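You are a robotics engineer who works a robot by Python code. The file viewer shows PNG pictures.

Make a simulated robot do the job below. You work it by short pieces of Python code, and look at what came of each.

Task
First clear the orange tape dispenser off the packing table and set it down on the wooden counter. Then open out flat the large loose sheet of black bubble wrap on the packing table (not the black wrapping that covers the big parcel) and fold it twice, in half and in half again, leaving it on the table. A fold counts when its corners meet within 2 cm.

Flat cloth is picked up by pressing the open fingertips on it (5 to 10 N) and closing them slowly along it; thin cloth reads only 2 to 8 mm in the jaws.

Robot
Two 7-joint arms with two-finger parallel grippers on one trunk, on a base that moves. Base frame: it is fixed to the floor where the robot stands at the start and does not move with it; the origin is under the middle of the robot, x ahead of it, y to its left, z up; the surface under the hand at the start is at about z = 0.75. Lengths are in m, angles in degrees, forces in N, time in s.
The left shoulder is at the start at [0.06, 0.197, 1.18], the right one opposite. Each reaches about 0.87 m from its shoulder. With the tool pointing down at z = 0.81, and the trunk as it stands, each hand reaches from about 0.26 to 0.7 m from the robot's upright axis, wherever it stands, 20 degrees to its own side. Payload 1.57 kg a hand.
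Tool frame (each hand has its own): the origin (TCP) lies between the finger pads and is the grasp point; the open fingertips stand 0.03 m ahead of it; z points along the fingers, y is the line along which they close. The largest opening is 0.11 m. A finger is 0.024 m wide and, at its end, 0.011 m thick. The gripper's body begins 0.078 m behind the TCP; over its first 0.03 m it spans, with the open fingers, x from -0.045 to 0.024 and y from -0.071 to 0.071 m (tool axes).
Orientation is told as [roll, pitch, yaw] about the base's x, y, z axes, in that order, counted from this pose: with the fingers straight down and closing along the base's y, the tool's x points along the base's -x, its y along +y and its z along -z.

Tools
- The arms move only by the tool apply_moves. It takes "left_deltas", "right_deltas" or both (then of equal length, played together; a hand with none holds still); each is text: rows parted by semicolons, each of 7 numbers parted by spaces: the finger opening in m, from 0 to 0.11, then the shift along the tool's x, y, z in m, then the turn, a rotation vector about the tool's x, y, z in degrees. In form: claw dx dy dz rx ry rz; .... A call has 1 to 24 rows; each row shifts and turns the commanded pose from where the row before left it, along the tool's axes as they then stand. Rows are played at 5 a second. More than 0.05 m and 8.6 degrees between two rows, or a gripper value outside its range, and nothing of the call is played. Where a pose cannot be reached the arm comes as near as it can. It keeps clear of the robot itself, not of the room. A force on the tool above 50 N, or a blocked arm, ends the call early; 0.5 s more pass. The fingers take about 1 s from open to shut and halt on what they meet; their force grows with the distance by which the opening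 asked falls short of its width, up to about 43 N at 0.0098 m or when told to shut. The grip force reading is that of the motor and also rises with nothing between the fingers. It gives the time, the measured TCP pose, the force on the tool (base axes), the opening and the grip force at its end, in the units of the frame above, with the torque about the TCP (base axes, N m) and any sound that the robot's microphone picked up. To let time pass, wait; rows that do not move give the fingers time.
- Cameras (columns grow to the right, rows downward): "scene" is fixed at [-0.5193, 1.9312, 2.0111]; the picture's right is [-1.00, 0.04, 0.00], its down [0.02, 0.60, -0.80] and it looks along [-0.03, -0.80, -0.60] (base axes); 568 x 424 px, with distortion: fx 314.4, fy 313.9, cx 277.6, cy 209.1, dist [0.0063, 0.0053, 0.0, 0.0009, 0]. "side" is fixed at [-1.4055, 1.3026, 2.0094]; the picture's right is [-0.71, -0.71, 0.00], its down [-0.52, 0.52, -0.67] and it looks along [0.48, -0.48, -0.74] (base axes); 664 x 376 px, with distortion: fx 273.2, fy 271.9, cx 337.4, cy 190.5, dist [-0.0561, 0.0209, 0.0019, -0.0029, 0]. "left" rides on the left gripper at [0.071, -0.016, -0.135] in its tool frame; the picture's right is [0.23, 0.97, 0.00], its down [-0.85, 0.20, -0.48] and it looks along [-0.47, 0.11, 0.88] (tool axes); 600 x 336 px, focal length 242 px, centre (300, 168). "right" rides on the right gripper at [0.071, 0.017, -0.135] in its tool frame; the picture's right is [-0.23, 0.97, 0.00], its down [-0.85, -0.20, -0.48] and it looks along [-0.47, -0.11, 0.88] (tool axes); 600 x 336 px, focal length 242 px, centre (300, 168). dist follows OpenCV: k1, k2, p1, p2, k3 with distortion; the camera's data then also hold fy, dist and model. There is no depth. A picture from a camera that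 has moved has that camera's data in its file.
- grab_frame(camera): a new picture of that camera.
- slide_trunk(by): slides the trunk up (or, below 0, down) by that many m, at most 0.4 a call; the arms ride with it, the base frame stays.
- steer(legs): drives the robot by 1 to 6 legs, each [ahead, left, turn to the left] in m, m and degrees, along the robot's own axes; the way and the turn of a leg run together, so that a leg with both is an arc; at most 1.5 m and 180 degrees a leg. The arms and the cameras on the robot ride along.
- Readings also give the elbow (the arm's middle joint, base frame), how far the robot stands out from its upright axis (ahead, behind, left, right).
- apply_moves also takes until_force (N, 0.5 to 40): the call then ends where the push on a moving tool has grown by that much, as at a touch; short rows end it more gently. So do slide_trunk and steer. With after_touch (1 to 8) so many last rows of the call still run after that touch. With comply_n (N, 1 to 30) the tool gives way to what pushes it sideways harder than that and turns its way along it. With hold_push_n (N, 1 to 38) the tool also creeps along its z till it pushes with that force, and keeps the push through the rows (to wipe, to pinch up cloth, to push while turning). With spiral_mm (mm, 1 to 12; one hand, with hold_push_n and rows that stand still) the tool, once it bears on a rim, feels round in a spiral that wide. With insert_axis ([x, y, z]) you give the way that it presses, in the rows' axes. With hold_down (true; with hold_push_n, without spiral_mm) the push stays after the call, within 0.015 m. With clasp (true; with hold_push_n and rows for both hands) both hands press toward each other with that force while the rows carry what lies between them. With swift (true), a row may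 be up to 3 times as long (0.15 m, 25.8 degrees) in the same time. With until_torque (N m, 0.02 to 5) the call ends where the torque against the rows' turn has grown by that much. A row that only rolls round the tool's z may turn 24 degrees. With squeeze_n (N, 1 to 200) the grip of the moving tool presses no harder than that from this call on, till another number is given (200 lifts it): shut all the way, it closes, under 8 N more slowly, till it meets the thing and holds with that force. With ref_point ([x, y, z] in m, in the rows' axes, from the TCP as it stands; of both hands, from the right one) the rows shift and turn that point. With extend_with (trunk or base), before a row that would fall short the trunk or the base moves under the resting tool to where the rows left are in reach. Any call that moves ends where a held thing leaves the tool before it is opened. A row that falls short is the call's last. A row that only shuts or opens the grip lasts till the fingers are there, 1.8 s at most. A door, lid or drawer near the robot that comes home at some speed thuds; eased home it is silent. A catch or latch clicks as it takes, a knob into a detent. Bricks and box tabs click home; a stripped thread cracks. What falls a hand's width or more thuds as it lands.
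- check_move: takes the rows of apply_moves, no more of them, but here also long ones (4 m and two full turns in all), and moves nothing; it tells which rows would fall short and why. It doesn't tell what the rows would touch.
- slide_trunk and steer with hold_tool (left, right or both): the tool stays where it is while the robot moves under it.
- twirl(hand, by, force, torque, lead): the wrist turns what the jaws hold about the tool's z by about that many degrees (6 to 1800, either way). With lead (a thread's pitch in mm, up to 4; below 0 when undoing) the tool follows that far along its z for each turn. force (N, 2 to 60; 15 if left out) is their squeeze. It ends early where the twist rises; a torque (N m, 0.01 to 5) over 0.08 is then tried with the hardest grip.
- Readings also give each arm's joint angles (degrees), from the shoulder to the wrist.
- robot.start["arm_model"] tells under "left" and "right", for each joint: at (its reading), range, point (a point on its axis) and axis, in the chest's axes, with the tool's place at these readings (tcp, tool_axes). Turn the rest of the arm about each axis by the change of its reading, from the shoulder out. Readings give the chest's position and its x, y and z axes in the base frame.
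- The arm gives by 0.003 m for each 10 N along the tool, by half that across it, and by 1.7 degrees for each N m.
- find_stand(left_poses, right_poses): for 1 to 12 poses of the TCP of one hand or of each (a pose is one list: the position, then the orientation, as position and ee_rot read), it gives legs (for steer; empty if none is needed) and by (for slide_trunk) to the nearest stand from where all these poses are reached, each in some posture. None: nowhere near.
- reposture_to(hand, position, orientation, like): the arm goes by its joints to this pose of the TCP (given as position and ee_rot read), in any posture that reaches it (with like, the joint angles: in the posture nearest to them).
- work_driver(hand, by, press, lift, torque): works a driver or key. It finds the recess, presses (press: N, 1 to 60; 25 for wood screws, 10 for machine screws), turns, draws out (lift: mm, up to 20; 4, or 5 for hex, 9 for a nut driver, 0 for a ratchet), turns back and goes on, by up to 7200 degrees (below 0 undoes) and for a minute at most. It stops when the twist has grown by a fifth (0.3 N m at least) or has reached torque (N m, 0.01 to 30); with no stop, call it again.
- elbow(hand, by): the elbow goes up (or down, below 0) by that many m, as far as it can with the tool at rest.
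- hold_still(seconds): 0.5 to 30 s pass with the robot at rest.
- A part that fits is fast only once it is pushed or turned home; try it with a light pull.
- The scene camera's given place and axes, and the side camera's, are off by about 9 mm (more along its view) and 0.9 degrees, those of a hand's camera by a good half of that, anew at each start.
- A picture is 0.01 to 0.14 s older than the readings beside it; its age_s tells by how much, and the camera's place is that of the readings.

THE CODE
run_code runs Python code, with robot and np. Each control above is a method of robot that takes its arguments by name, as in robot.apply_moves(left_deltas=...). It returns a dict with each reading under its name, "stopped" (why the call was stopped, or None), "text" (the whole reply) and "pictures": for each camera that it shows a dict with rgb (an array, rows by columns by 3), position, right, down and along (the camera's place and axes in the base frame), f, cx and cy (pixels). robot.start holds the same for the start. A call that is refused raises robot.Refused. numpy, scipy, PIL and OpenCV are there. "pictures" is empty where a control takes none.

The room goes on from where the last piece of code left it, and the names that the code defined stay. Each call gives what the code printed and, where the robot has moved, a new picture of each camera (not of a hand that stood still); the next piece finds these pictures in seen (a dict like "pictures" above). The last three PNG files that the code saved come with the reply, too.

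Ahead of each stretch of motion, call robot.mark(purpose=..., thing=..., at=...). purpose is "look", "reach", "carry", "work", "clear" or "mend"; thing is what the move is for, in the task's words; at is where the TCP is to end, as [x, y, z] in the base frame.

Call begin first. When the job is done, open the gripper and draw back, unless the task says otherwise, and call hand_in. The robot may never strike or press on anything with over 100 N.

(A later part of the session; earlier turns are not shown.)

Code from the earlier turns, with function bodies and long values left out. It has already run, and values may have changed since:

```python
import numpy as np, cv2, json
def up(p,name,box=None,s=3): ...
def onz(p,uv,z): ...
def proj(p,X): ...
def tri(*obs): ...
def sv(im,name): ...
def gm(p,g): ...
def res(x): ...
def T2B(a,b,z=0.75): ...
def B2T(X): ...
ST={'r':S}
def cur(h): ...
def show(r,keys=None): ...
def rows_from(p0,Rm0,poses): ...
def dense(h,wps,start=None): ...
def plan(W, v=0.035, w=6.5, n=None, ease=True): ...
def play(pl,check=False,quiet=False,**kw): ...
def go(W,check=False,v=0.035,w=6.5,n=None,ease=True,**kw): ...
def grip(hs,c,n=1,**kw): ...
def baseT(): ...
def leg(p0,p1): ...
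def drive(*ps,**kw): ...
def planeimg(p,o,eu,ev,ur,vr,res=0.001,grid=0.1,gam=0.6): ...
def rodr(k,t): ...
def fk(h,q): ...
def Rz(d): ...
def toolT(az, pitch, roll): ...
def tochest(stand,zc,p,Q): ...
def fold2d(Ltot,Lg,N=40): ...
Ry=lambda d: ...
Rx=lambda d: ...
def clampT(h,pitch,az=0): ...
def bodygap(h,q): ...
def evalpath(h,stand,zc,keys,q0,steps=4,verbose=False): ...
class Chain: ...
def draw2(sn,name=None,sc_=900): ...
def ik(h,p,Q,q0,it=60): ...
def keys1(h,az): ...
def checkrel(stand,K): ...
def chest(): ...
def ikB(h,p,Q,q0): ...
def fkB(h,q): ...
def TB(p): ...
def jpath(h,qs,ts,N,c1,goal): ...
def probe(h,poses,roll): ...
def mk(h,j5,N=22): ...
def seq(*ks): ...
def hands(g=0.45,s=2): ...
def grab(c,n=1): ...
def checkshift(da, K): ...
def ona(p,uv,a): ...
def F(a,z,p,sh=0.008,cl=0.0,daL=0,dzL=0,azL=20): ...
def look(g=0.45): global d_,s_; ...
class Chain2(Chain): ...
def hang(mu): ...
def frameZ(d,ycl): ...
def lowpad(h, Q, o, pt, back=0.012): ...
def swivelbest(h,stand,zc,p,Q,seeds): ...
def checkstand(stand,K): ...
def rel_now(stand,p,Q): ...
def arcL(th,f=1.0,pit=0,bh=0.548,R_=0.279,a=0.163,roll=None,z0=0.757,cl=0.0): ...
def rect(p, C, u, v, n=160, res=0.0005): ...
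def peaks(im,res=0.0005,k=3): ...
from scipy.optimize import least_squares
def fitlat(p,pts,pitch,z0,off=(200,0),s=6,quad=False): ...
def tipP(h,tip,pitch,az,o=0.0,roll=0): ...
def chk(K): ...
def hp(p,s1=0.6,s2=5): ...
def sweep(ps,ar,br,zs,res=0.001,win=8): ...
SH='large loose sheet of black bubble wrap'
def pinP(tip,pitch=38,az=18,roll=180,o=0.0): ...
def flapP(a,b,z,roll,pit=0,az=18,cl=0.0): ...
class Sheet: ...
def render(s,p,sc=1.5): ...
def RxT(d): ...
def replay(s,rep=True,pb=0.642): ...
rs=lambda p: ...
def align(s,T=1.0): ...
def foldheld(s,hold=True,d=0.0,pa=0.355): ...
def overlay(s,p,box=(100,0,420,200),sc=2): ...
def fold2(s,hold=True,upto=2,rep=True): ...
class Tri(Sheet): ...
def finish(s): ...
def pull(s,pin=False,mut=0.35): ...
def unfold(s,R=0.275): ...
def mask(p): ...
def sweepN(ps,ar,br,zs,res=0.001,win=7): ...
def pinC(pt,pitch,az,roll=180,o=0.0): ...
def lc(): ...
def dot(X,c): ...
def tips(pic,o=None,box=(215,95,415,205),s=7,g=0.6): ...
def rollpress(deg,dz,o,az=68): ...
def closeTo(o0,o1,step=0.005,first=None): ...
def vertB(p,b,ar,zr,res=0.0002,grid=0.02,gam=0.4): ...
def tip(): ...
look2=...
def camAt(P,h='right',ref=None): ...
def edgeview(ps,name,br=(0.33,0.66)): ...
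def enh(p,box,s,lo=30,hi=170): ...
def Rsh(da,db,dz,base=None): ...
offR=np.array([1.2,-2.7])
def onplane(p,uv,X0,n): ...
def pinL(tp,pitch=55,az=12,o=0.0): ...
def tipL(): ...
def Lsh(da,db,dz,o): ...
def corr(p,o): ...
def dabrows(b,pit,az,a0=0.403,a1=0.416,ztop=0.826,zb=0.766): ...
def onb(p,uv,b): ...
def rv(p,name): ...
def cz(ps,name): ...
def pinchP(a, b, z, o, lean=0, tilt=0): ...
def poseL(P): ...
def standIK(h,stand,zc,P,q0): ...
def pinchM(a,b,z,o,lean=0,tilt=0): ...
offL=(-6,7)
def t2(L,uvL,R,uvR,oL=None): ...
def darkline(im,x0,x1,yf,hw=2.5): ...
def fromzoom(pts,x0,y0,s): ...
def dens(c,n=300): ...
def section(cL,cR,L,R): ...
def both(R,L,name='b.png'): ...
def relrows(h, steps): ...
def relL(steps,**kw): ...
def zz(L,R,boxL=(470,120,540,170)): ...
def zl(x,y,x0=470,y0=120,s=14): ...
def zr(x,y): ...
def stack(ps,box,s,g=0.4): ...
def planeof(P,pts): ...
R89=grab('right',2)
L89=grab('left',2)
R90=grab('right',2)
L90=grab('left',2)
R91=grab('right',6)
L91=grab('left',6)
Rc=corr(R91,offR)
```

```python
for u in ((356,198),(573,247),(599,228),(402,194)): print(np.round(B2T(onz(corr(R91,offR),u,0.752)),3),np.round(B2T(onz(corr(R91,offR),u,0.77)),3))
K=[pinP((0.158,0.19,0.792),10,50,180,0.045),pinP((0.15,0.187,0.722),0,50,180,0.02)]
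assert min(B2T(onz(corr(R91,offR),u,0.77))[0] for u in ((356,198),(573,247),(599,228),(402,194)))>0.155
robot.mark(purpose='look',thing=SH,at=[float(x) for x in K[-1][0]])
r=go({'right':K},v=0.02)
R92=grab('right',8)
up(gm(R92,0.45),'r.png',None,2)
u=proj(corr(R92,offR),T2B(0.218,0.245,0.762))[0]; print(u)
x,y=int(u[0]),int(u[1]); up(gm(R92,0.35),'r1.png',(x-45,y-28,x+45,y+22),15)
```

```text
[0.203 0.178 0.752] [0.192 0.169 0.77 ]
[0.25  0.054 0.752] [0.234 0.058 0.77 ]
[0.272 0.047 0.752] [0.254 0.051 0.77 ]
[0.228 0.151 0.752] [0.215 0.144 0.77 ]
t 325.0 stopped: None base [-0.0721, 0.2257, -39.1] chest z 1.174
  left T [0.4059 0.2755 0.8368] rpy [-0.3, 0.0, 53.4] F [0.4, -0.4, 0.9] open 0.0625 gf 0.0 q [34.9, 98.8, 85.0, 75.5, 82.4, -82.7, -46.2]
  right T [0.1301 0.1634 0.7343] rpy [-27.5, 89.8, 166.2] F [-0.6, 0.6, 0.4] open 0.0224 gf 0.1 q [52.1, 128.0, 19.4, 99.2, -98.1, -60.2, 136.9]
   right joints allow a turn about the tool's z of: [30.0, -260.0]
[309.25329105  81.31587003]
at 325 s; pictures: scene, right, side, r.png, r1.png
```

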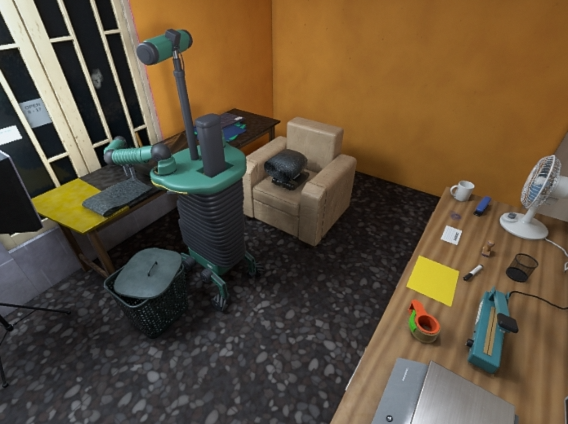

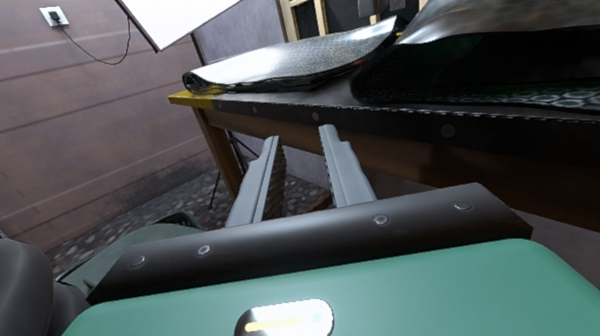

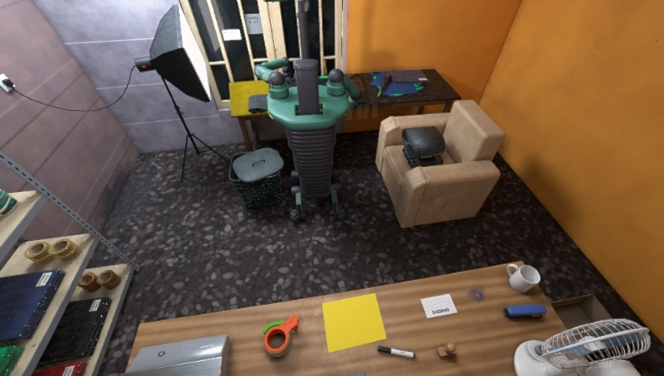

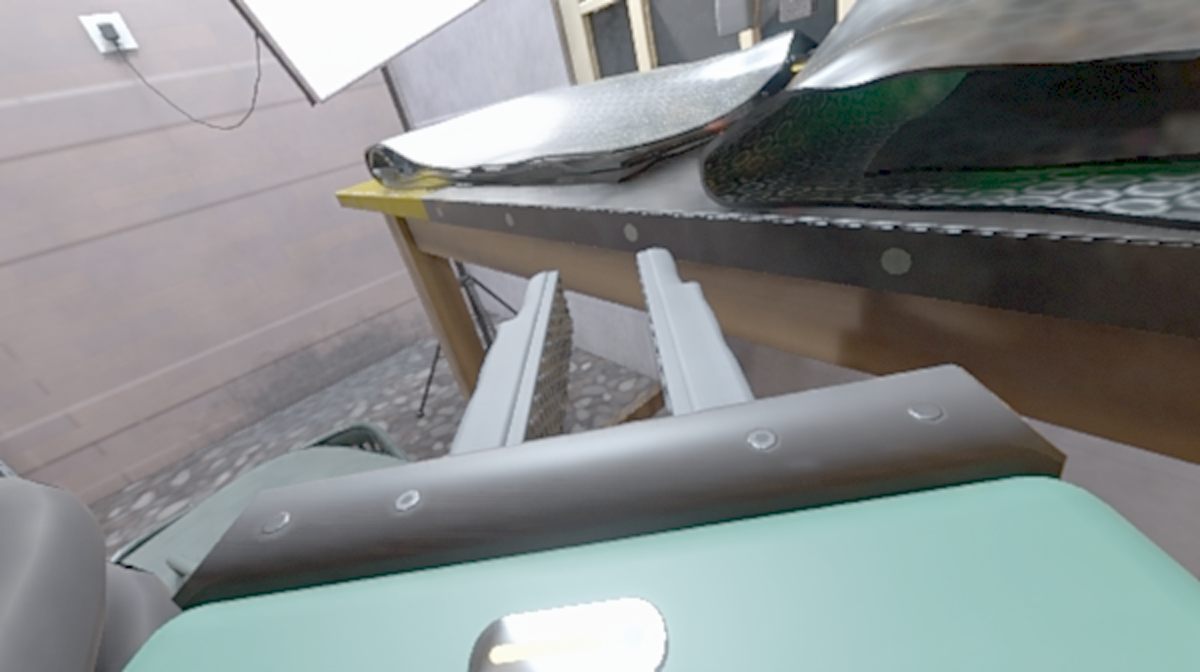

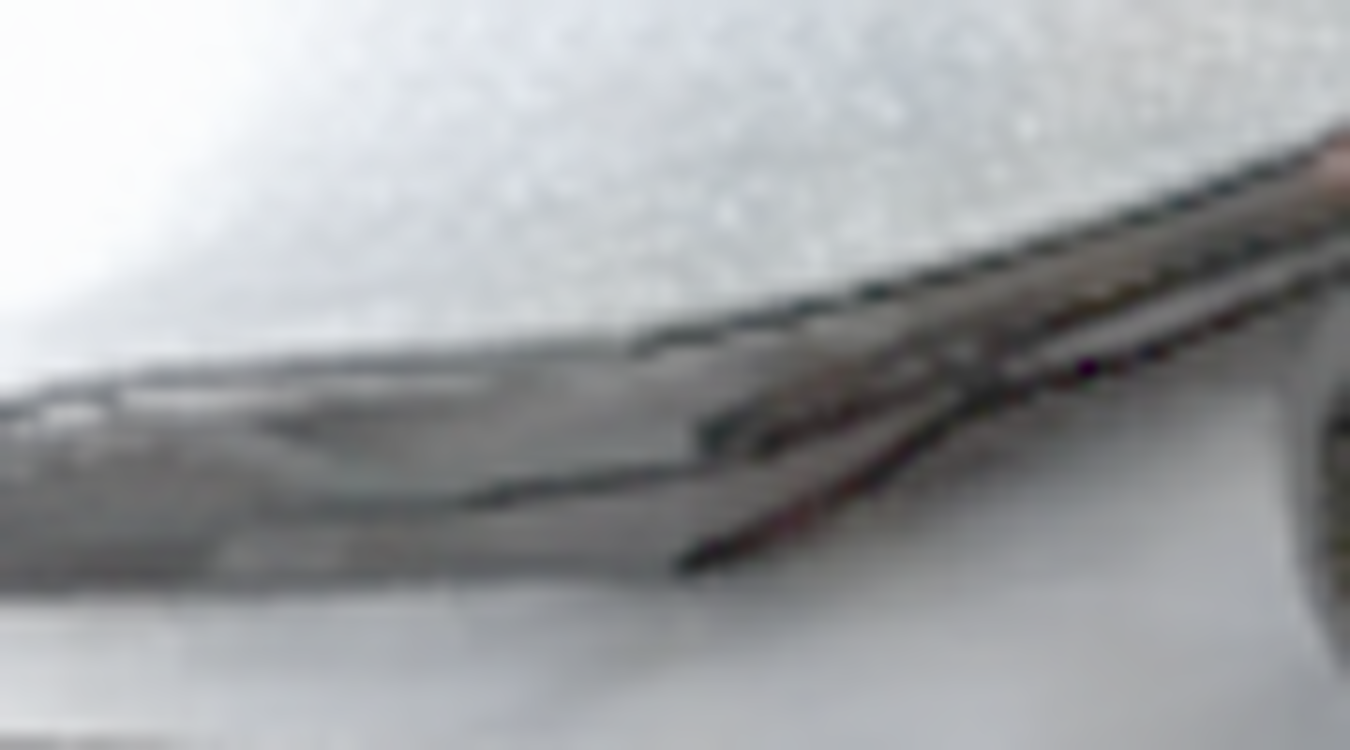

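```python
R92=grab('right',12)
g=R92['rgb'].astype(float).mean(2)[60:100,280:350]
g=np.clip((np.log(g+3)-np.log(4))/(np.log(60)-np.log(4)),0,1)
sv(cv2.resize((g*255).astype(np.uint8),None,fx=20,fy=20,interpolation=cv2.INTER_CUBIC),'r1.png')
up(gm(R92,0.38),'r2.png',(175,5,420,105),6)
Rc=corr(R92,offR)
for nm,X in [('L4',(0.2144,0.2439,0.7722)),('L3',(0.2152,0.2397,0.7654)),('L1',(0.2184,0.2506,0.7555)),('L2 guess',(0.231,0.242,0.759))]: print(nm,np.round((proj(Rc,T2B(*X))[0]+0.5-[280,60])*20))
for nm,u,v in [('L4',(305.8,76.0),zr(462,298)),('L3',(310.2,81.8),zr(530,385)),('L1',(308.7,90.6),zr(490,410)),('L1b',(308.7,90.6),zr(520,420))]:
    X,e=tri((Rc,u),(corr(R91,offR),v)); print(nm,np.round(B2T(X),4),np.round(e,4))
for nm,u,v in [('L4',(305.8,76.0),zl(600,437)),('L3',(310.2,81.8),zl(550,335))]:
    X,e=tri((Rc,u),(corr(L91,offL),v)); print(nm,np.round(B2T(X),4),np.round(e,4))
```

```text
L4 [511. 245.]
L3 [609. 380.]
L1 [557. 564.]
L2 guess [830. 420.]
L4 [0.2182 0.2494 0.7673] [0.0004 0.0004]
L3 [0.218  0.244  0.7615] [0.0002 0.0002]
L1 [0.2216 0.2542 0.7514] [0.0006 0.0006]
L1b [0.2211 0.2519 0.7517] [0.0006 0.0006]
L4 [0.2129 0.2434 0.7691] [0.001 0.001]
L3 [0.2138 0.2393 0.7629] [0.0006 0.0006]
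at 325 s; pictures: r1.png, r2.png
```

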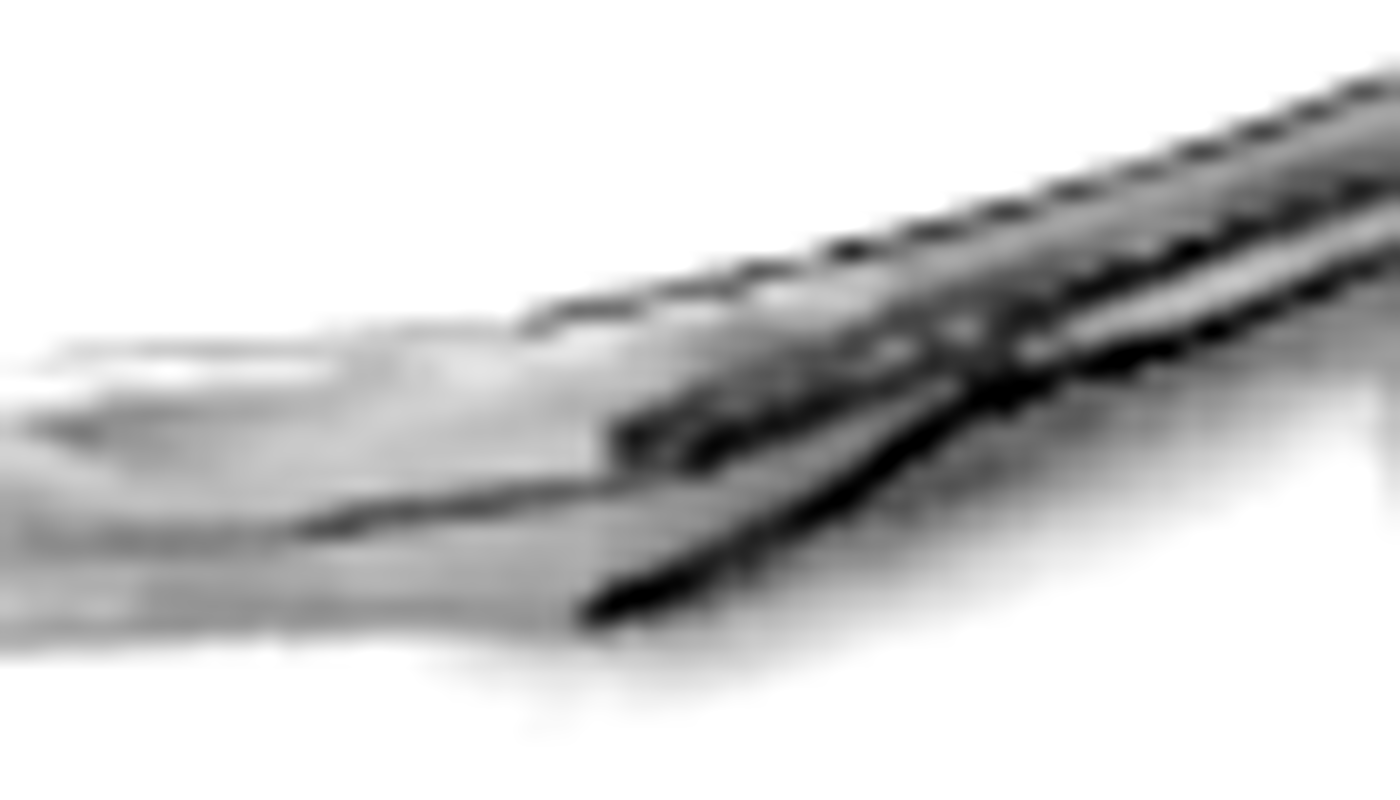

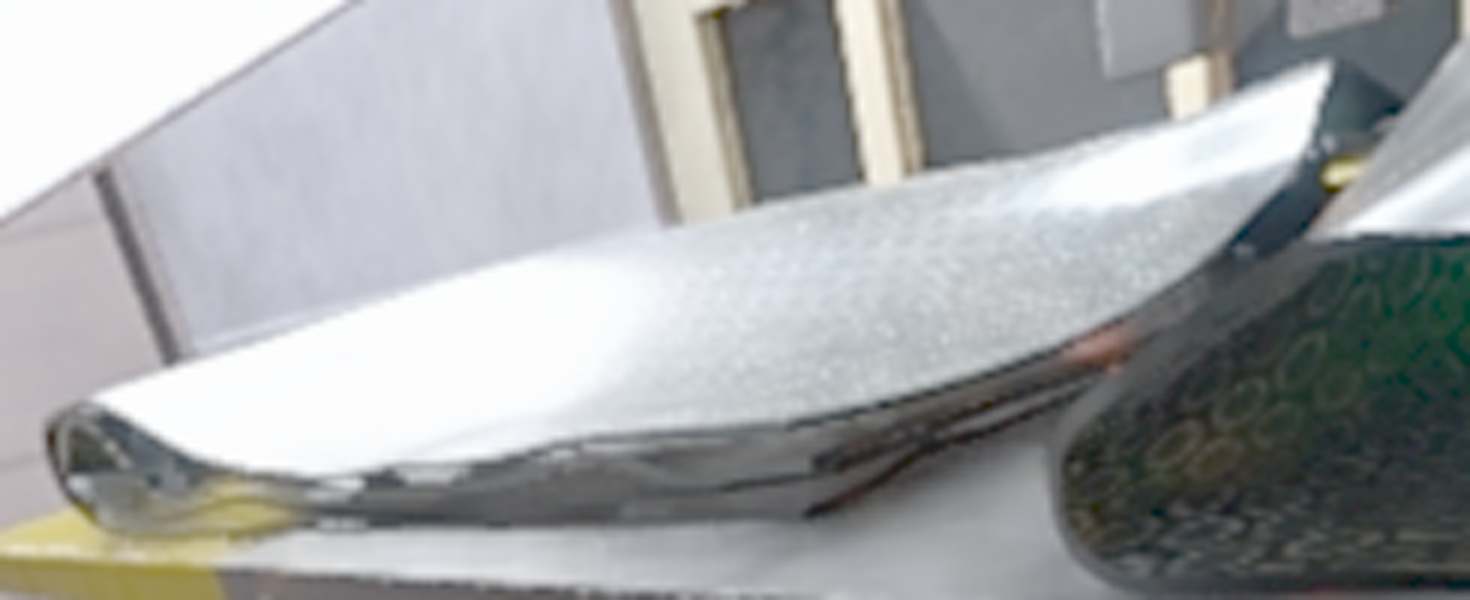

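```python
L1c=np.array([0.2216,0.2542,0.7514]); L3c=np.array([0.218,0.244,0.7615]); L4c=np.array([0.2182,0.2494,0.7673])
def z20(x,y): return np.array([280+x/20-0.5,60+y/20-0.5])
for nm,u in (('A',z20(700,467)),('B',z20(950,385))):
    for k in (0.0,0.57,0.85):
        f_=lambda x: proj(Rc,T2B(L1c[0]+x[0],L1c[1]-k*x[0],x[1]))[0]-u
        s=least_squares(f_,[0.005,0.757],x_scale=0.001).x; X=np.array([L1c[0]+s[0],L1c[1]-k*s[0],s[1]])
        print(nm,k,np.round(X,4),[round(float(np.linalg.norm(X-c)),4) for c in (L1c,L3c,L4c)],'in R91',np.round(proj(corr(R91,offR),T2B(*X))[0],1))
# end edges on planes
for nm,pts,b0 in (('low line',[(585,620),(700,570),(850,490),(1000,390),(1200,335),(1400,255)],0.2542),('mid line',[(700,467),(900,390),(1050,305),(1200,250),(1400,180)],0.244)):
    print(nm,[np.round(onb(Rc,z20(*p_),b0+0.055*max(onb(Rc,z20(*p_),b0)[0]-0.22,0)*1.1),4).tolist() for p_ in pts])
print('L2 front',[np.round(ona(Rc,z20(*p_),0.227),4).tolist() for p_ in [(700,467),(500,500),(300,532),(0,540)]])
print('L1 front',[np.round(ona(Rc,z20(*p_),0.2216),4).tolist() for p_ in [(585,620),(400,610),(200,615),(0,630)]])
print('L4 front',[np.round(ona(Rc,z20(*p_),0.2182),4).tolist() for p_ in [(525,325),(350,335),(200,348),(60,350)]])
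```

```text
A 0.0 [0.2323 0.2542 0.7564] [0.0118, 0.0183, 0.0185] in R91 [316.  144.7]
A 0.57 [0.2288 0.2501 0.7574] [0.0102, 0.0131, 0.0145] in R91 [316.3 147.1]
A 0.85 [0.2278 0.249  0.7576] [0.0102, 0.0116, 0.0136] in R91 [316.3 147.8]
B 0.0 [0.2513 0.2542 0.7553] [0.03, 0.0354, 0.0356] in R91 [327.9 136. ]
B 0.57 [0.2409 0.2432 0.758 ] [0.0231, 0.0232, 0.0253] in R91 [328.5 142.6]
B 0.85 [0.238  0.2402 0.7587] [0.0228, 0.0206, 0.0235] in R91 [328.7 144.5]
low line [[0.2225, 0.2543, 0.7513], [0.2314, 0.2549, 0.7512], [0.2438, 0.2556, 0.7518], [0.2571, 0.2563, 0.7534], [0.2748, 0.2573, 0.7516], [0.294, 0.2584, 0.751]]
mid line [[0.2237, 0.2442, 0.7588], [0.2391, 0.2451, 0.7583], [0.2516, 0.2458, 0.7592], [0.2644, 0.2465, 0.7587], [0.2825, 0.2475, 0.7577]]
L2 front [[0.227, 0.248, 0.7579], [0.227, 0.2649, 0.7563], [0.227, 0.2837, 0.7547], [0.227, 0.3148, 0.7544]]
L1 front [[0.2216, 0.2533, 0.7516], [0.2216, 0.2689, 0.752], [0.2216, 0.2878, 0.7516], [0.2216, 0.3091, 0.7505]]
L4 front [[0.2182, 0.2488, 0.7675], [0.2182, 0.2632, 0.7676], [0.2182, 0.2766, 0.7673], [0.2182, 0.2899, 0.7677]]
at 325 s; pictures: none, as the robot has not moved
```

```python
Lc=corr(L91,offL)
for zl_,zu in ((0.753,0.783),(0.757,0.788)):
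    lo=B2T(onz(Lc,zl(148,220,240,90,12),zl_)); hi=B2T(onz(Lc,zl(278,222,240,90,12),zu)); print(np.round(lo,4),np.round(hi,4),np.linalg.norm((lo-hi)[:2]))
C={'L1':L1c,'L2':np.array([0.2283,0.2495,0.7575]),'L3':L3c,'L4':L4c}
import itertools
for a_,b_ in itertools.combinations(C,2): print(a_,b_,round(float(np.linalg.norm((C[a_]-C[b_])[:2])),4),round(float(np.linalg.norm(C[a_]-C[b_])),4))
KL=[pinchM(0.385,0.29,0.89,0.08),pinchM(0.30,0.34,0.98,0.10)]
KR=[pinP((0.125,0.14,0.75),8,48,180,0.04),pinP((0.12,0.06,0.88),25,42,180,0.10)]
go({'left':KL,'right':KR},check=True)
for h,K in(('left',KL),('right',KR)):
    q=ST['r'][h+'_joint angles']
    for p,Q,c in plan({'left':KL,'right':KR})[h]:
        q,e=ikB(h,p,Q,q)
        ex=max(B2T(p+Q@np.array([0,y,z]))[0] for y,z in((c/2+0.011,0.03),(-c/2-0.011,0.03),(0.071,-0.078),(-0.071,-0.078)))
        print(h,np.round(B2T(p),3),round(c,3),np.round(q).astype(int),'%.4f'%e,'max a',round(ex,3))
```

```text
[0.4485 0.263  0.753 ] [0.4366 0.2533 0.783 ] 0.015342261008188631
[0.448  0.2619 0.757 ] [0.4362 0.252  0.788 ] 0.015408708828856942
L1 L2 0.0082 0.0102
L1 L3 0.0108 0.0148
L1 L4 0.0059 0.017
L2 L3 0.0117 0.0123
L2 L4 0.0101 0.0141
L3 L4 0.0054 0.0079
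9 right hand would fall short: row 7, 8, 9 (row 7: joint 4 at its end (1 is at the shoulder); short by 0.006 m and 1.0 degrees; the last pose is in reach with the trunk moved by 0.1 m; with extend_with the robot looks for a place from which the rows are in reach)
left [0.403 0.277 0.854] 0.066 [ 35  97  85  76  84 -84 -46] 0.0000 max a 0.474
left [0.396 0.282 0.887] 0.072 [ 37  93  86  80  88 -85 -45] 0.0000 max a 0.467
left [0.387 0.289 0.915] 0.079 [ 40  89  86  84  92 -86 -43] 0.0000 max a 0.458
left [0.376 0.296 0.938] 0.083 [ 42  85  86  87  95 -86 -42] 0.0000 max a 0.447
left [0.362 0.304 0.96 ] 0.087 [ 45  82  87  91  98 -86 -42] 0.0000 max a 0.433
left [0.345 0.315 0.979] 0.091 [ 49  78  87  96 102 -86 -41] 0.0000 max a 0.416
left [0.325 0.326 0.996] 0.095 [ 53  74  88 101 105 -85 -41] 0.0000 max a 0.396
left [0.308 0.335 1.006] 0.099 [ 57  71  88 105 108 -84 -41] 0.0000 max a 0.379
left [0.3  0.34 1.01] 0.1 [ 58  70  88 106 109 -83 -41] 0.0000 max a 0.371
right [0.124 0.155 0.738] 0.024 [ 54 126  18 102 -97 -59 135] 0.0000 max a 0.161
right [0.114 0.138 0.748] 0.031 [ 59 123  16 109 -95 -56 131] 0.0000 max a 0.154
right [0.107 0.122 0.763] 0.038 [ 62 119  14 116 -92 -54 127] 0.0000 max a 0.15
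right [0.103 0.107 0.78 ] 0.05 [ 66 114  13 123 -88 -52 122] 0.0000 max a 0.149
right [0.1   0.092 0.803] 0.062 [ 68 108  13 131 -81 -50 117] 0.0000 max a 0.151
right [0.099 0.077 0.831] 0.074 [ 69 102  14 140 -74 -50 112] 0.0001 max a 0.153
right [0.1   0.061 0.863] 0.086 [ 68  94  15 145 -70 -51 113] 0.0130 max a 0.157
right [0.102 0.05  0.89 ] 0.096 [ 64  88  15 145 -73 -53 121] 0.0396 max a 0.162
right [0.104 0.045 0.904] 0.1 [ 60  84  14 145 -74 -56 126] 0.0518 max a 0.165
at 325 s; pictures: scene, side
```

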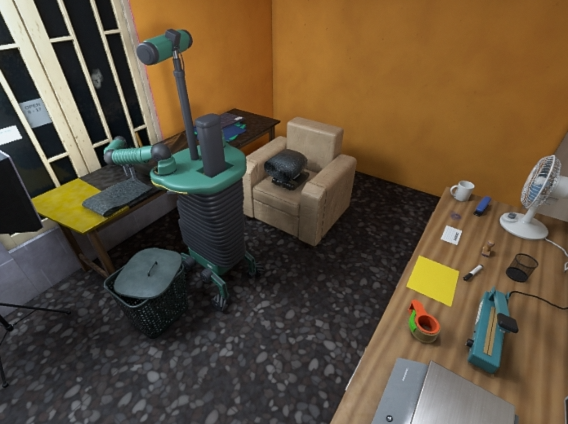

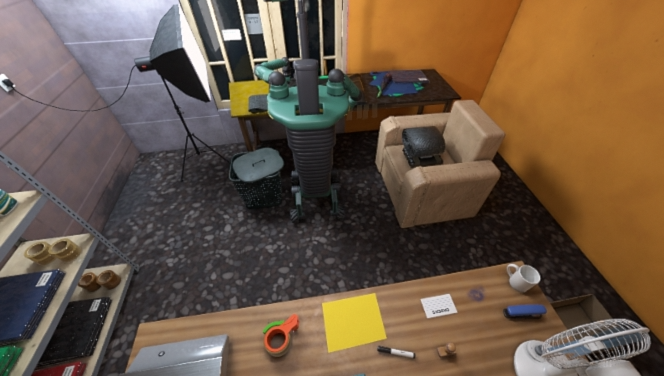

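```python
KR=[pinP((0.128,0.15,0.745),6,49,180,0.04),pinP((0.112,0.10,0.805),15,46,180,0.10)]
t=go({'left':KL,'right':KR},check=True)
assert 'every row' in t['text']
robot.mark(purpose='clear',thing=SH,at=[float(x) for x in KL[-1][0]])
r=go({'left':KL,'right':KR})
R93=grab('right',6); L93=grab('left',6)
up(gm(R93,0.45),'r.png',None,2); up(gm(L93,0.45),'l.png',None,2)
s_=grab('scene',3); up(gm(s_,0.6),'s.png',None,2)
```

```text
9 every row is in reach
t 327.4 stopped: None base [-0.0722, 0.2257, -39.1] chest z 1.1762
  left T [0.2995 0.3402 1.011 ] rpy [-0.4, 0.0, 53.6] F [0.5, -0.3, -0.4] open 0.1001 gf 0.1 q [58.0, 84.4, 99.1, 107.5, 97.8, -96.7, -36.9]
  right T [0.0943 0.0808 0.8228] rpy [0.7, 75.1, -169.6] F [-0.4, 0.5, 0.1] open 0.1003 gf 0.0 q [63.7, 102.9, 11.2, 135.7, -79.7, -55.6, 116.7]
   left joints allow a turn about the tool's z of: [130.0, -250.0] | right joints allow a turn about the tool's z of: [60.0, -60.0]
at 327 s; pictures: scene, right, left, side, r.png, l.png, s.png
```

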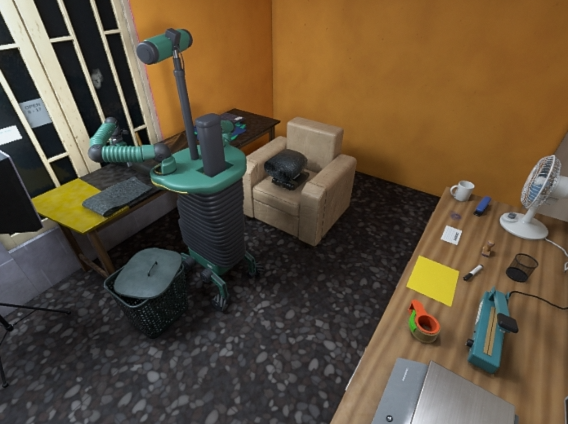

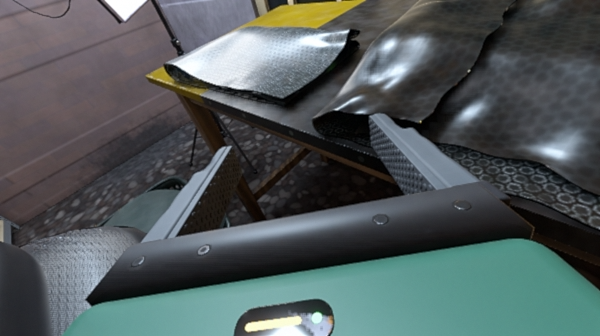

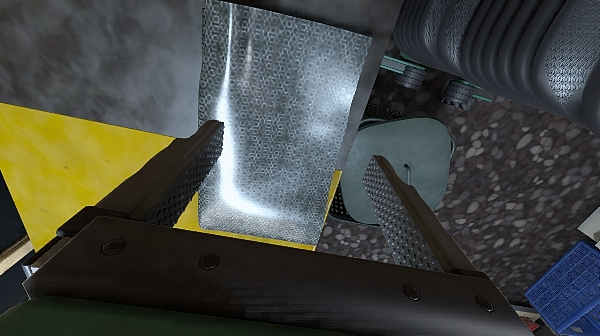

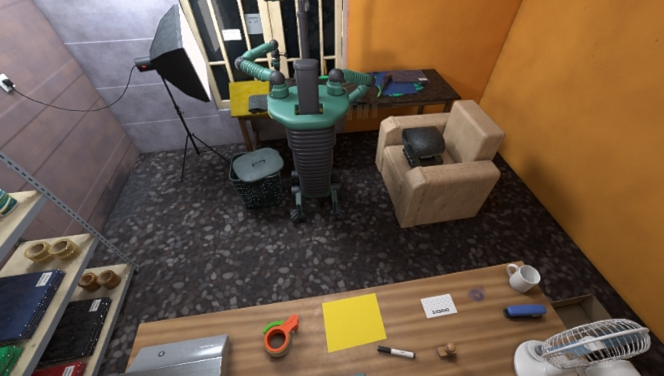

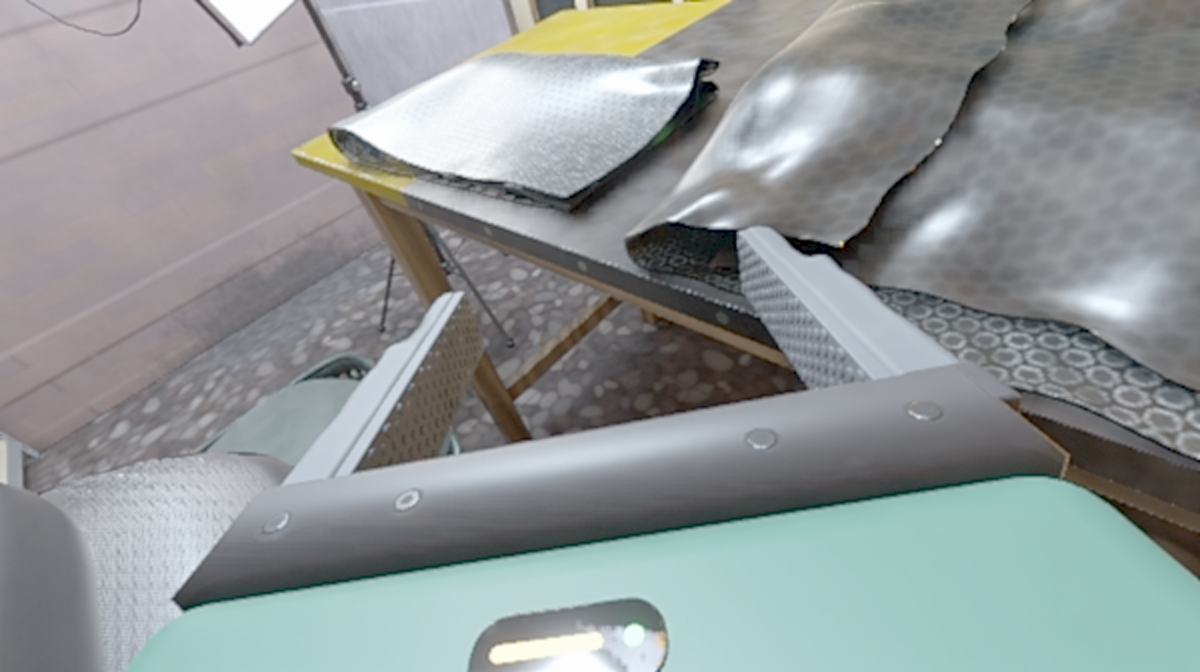

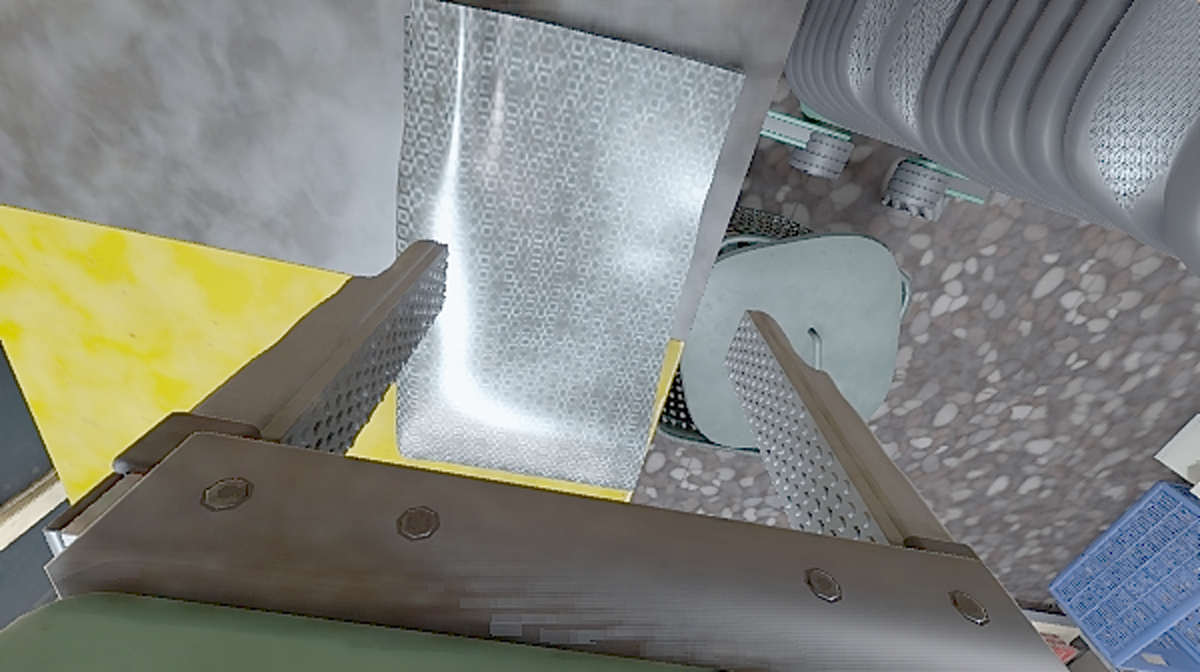

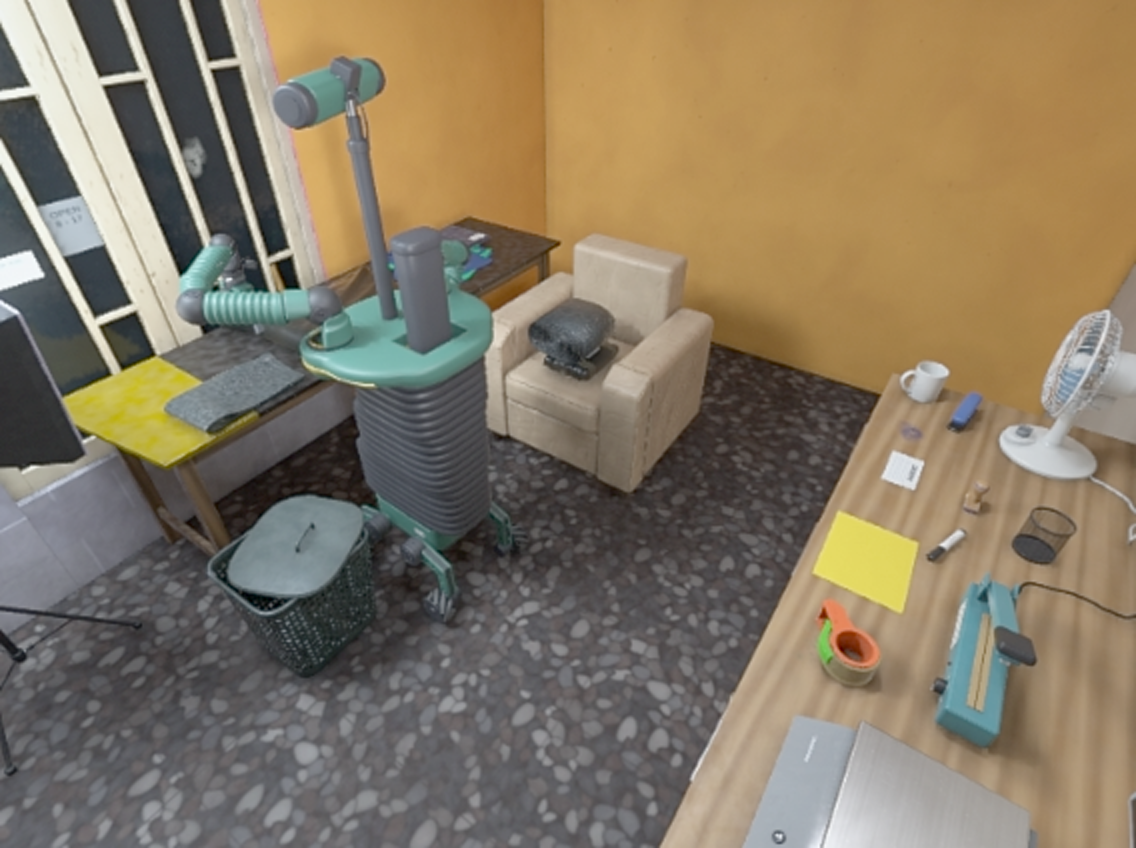

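```python
d_=grab('side',3)
s0=robot.start['pictures']['scene']; d0=robot.start['pictures']['side']
sv(np.hstack([cv2.resize(gm(p,0.6),None,fx=1.6,fy=1.6,interpolation=cv2.INTER_CUBIC) for p in (s0,s_)]),'s.png')
sv(np.vstack([cv2.resize(gm(p,0.6),None,fx=1.8,fy=1.8,interpolation=cv2.INTER_CUBIC) for p in (d0,d_)]),'d.png')
Rc=corr(R93,offR); x0,y0=262,82
im=cv2.resize(gm(R93,0.35)[y0:y0+36,x0:x0+48],None,fx=20,fy=20,interpolation=cv2.INTER_CUBIC).copy()
for k,X in C.items():
    u=(proj(Rc,T2B(*X))[0]+0.5-[x0,y0])*20; cv2.circle(im,(int(u[0]),int(u[1])),7,(255,0,0),2); cv2.putText(im,k,(int(u[0])+12,int(u[1])+5),0,0.6,(255,0,0),2)
sv(im,'c.png')
```

```text
at 327 s; pictures: s.png, d.png, c.png
```

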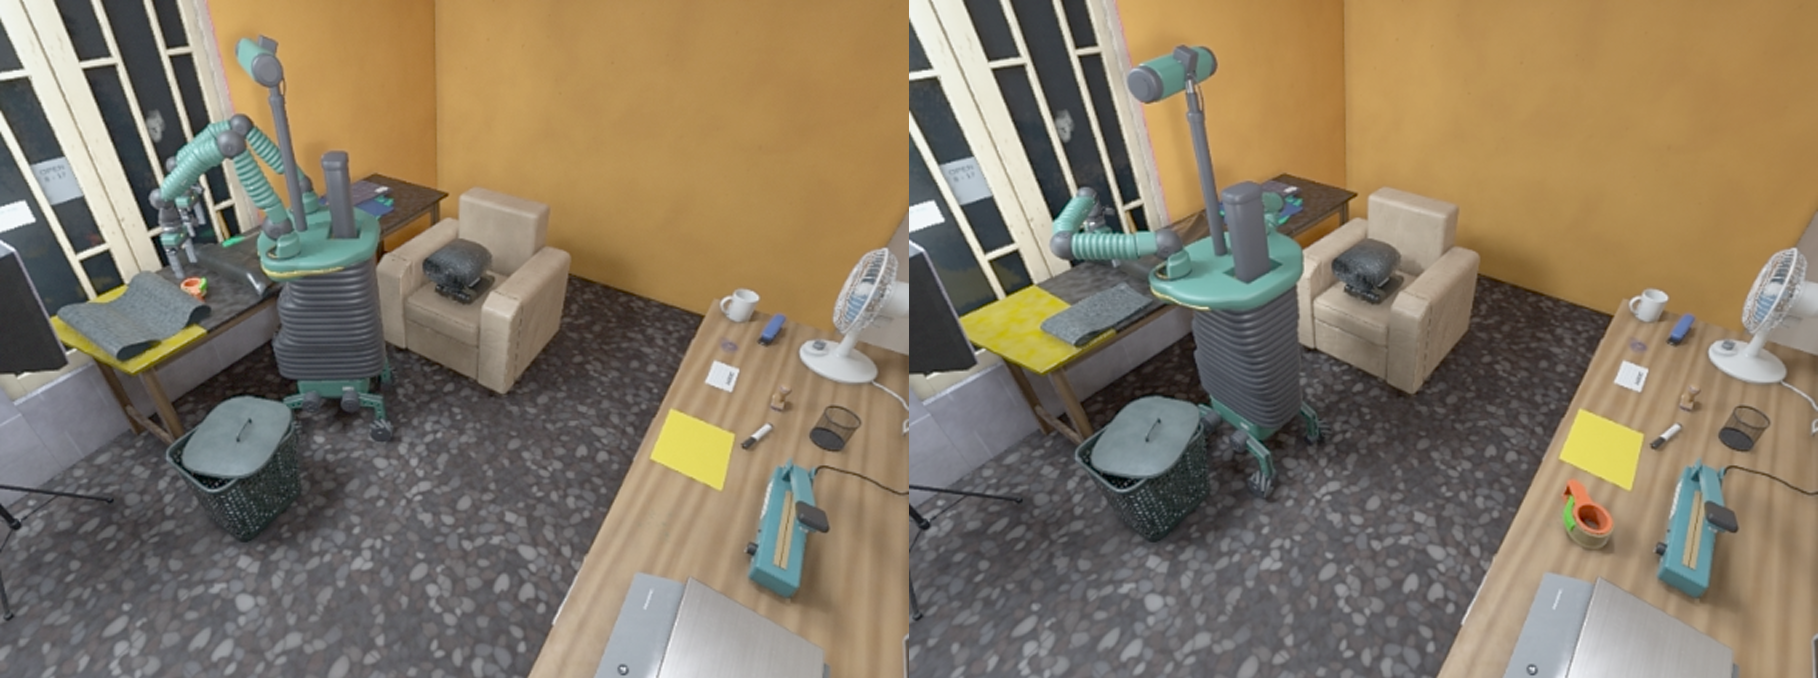

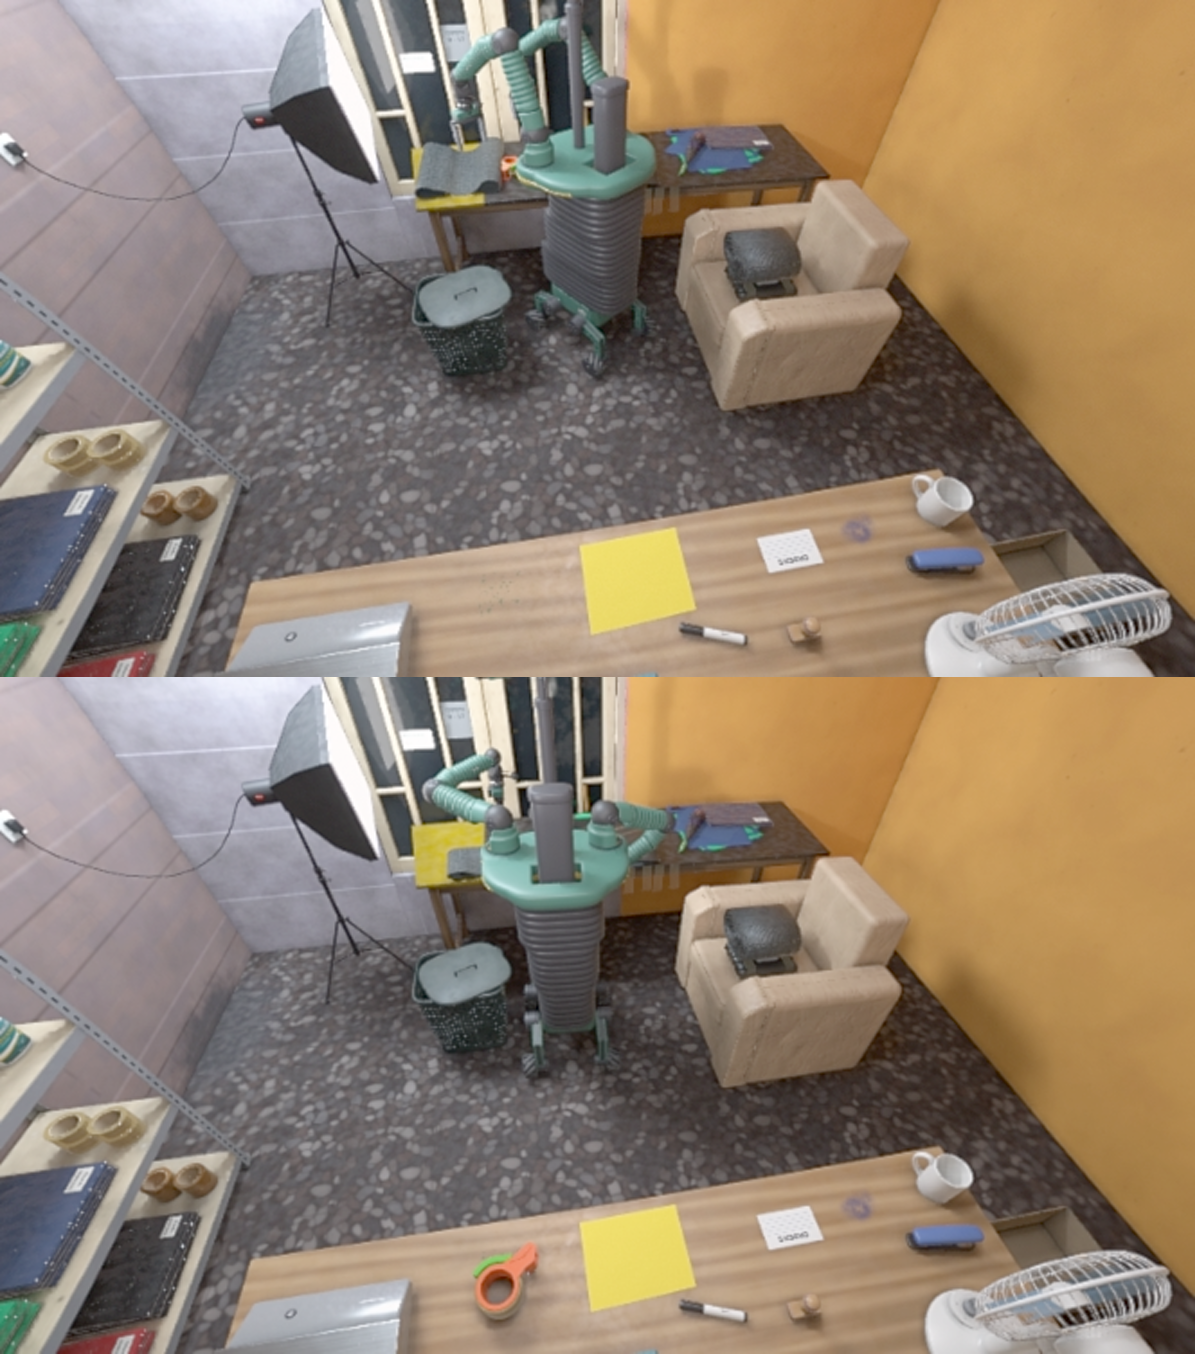

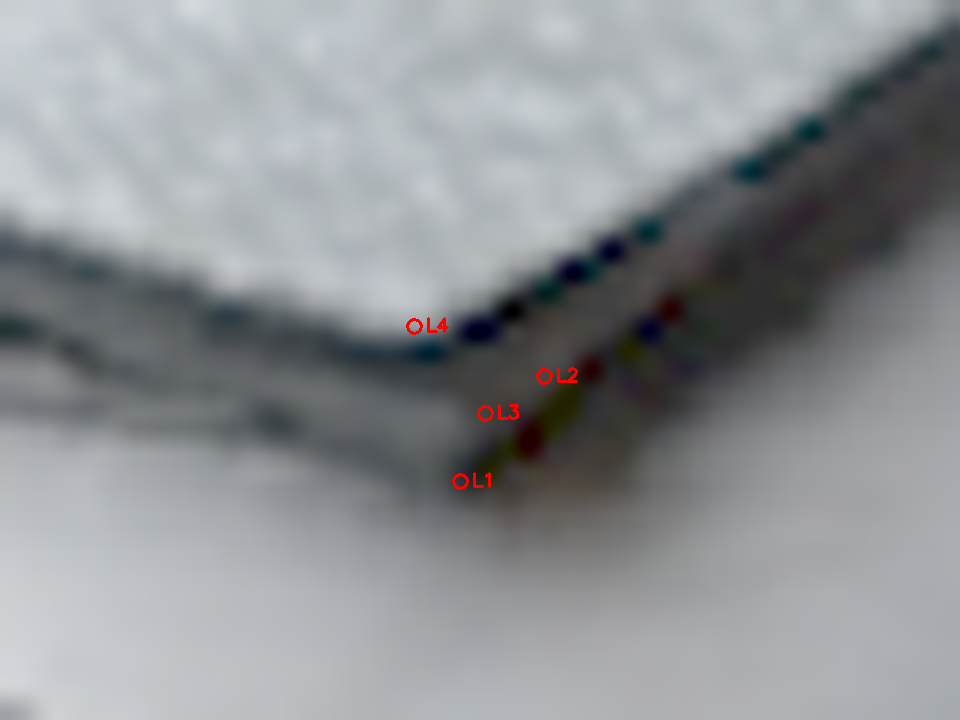

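Request:
hand_in()

```text
Handed in.
```

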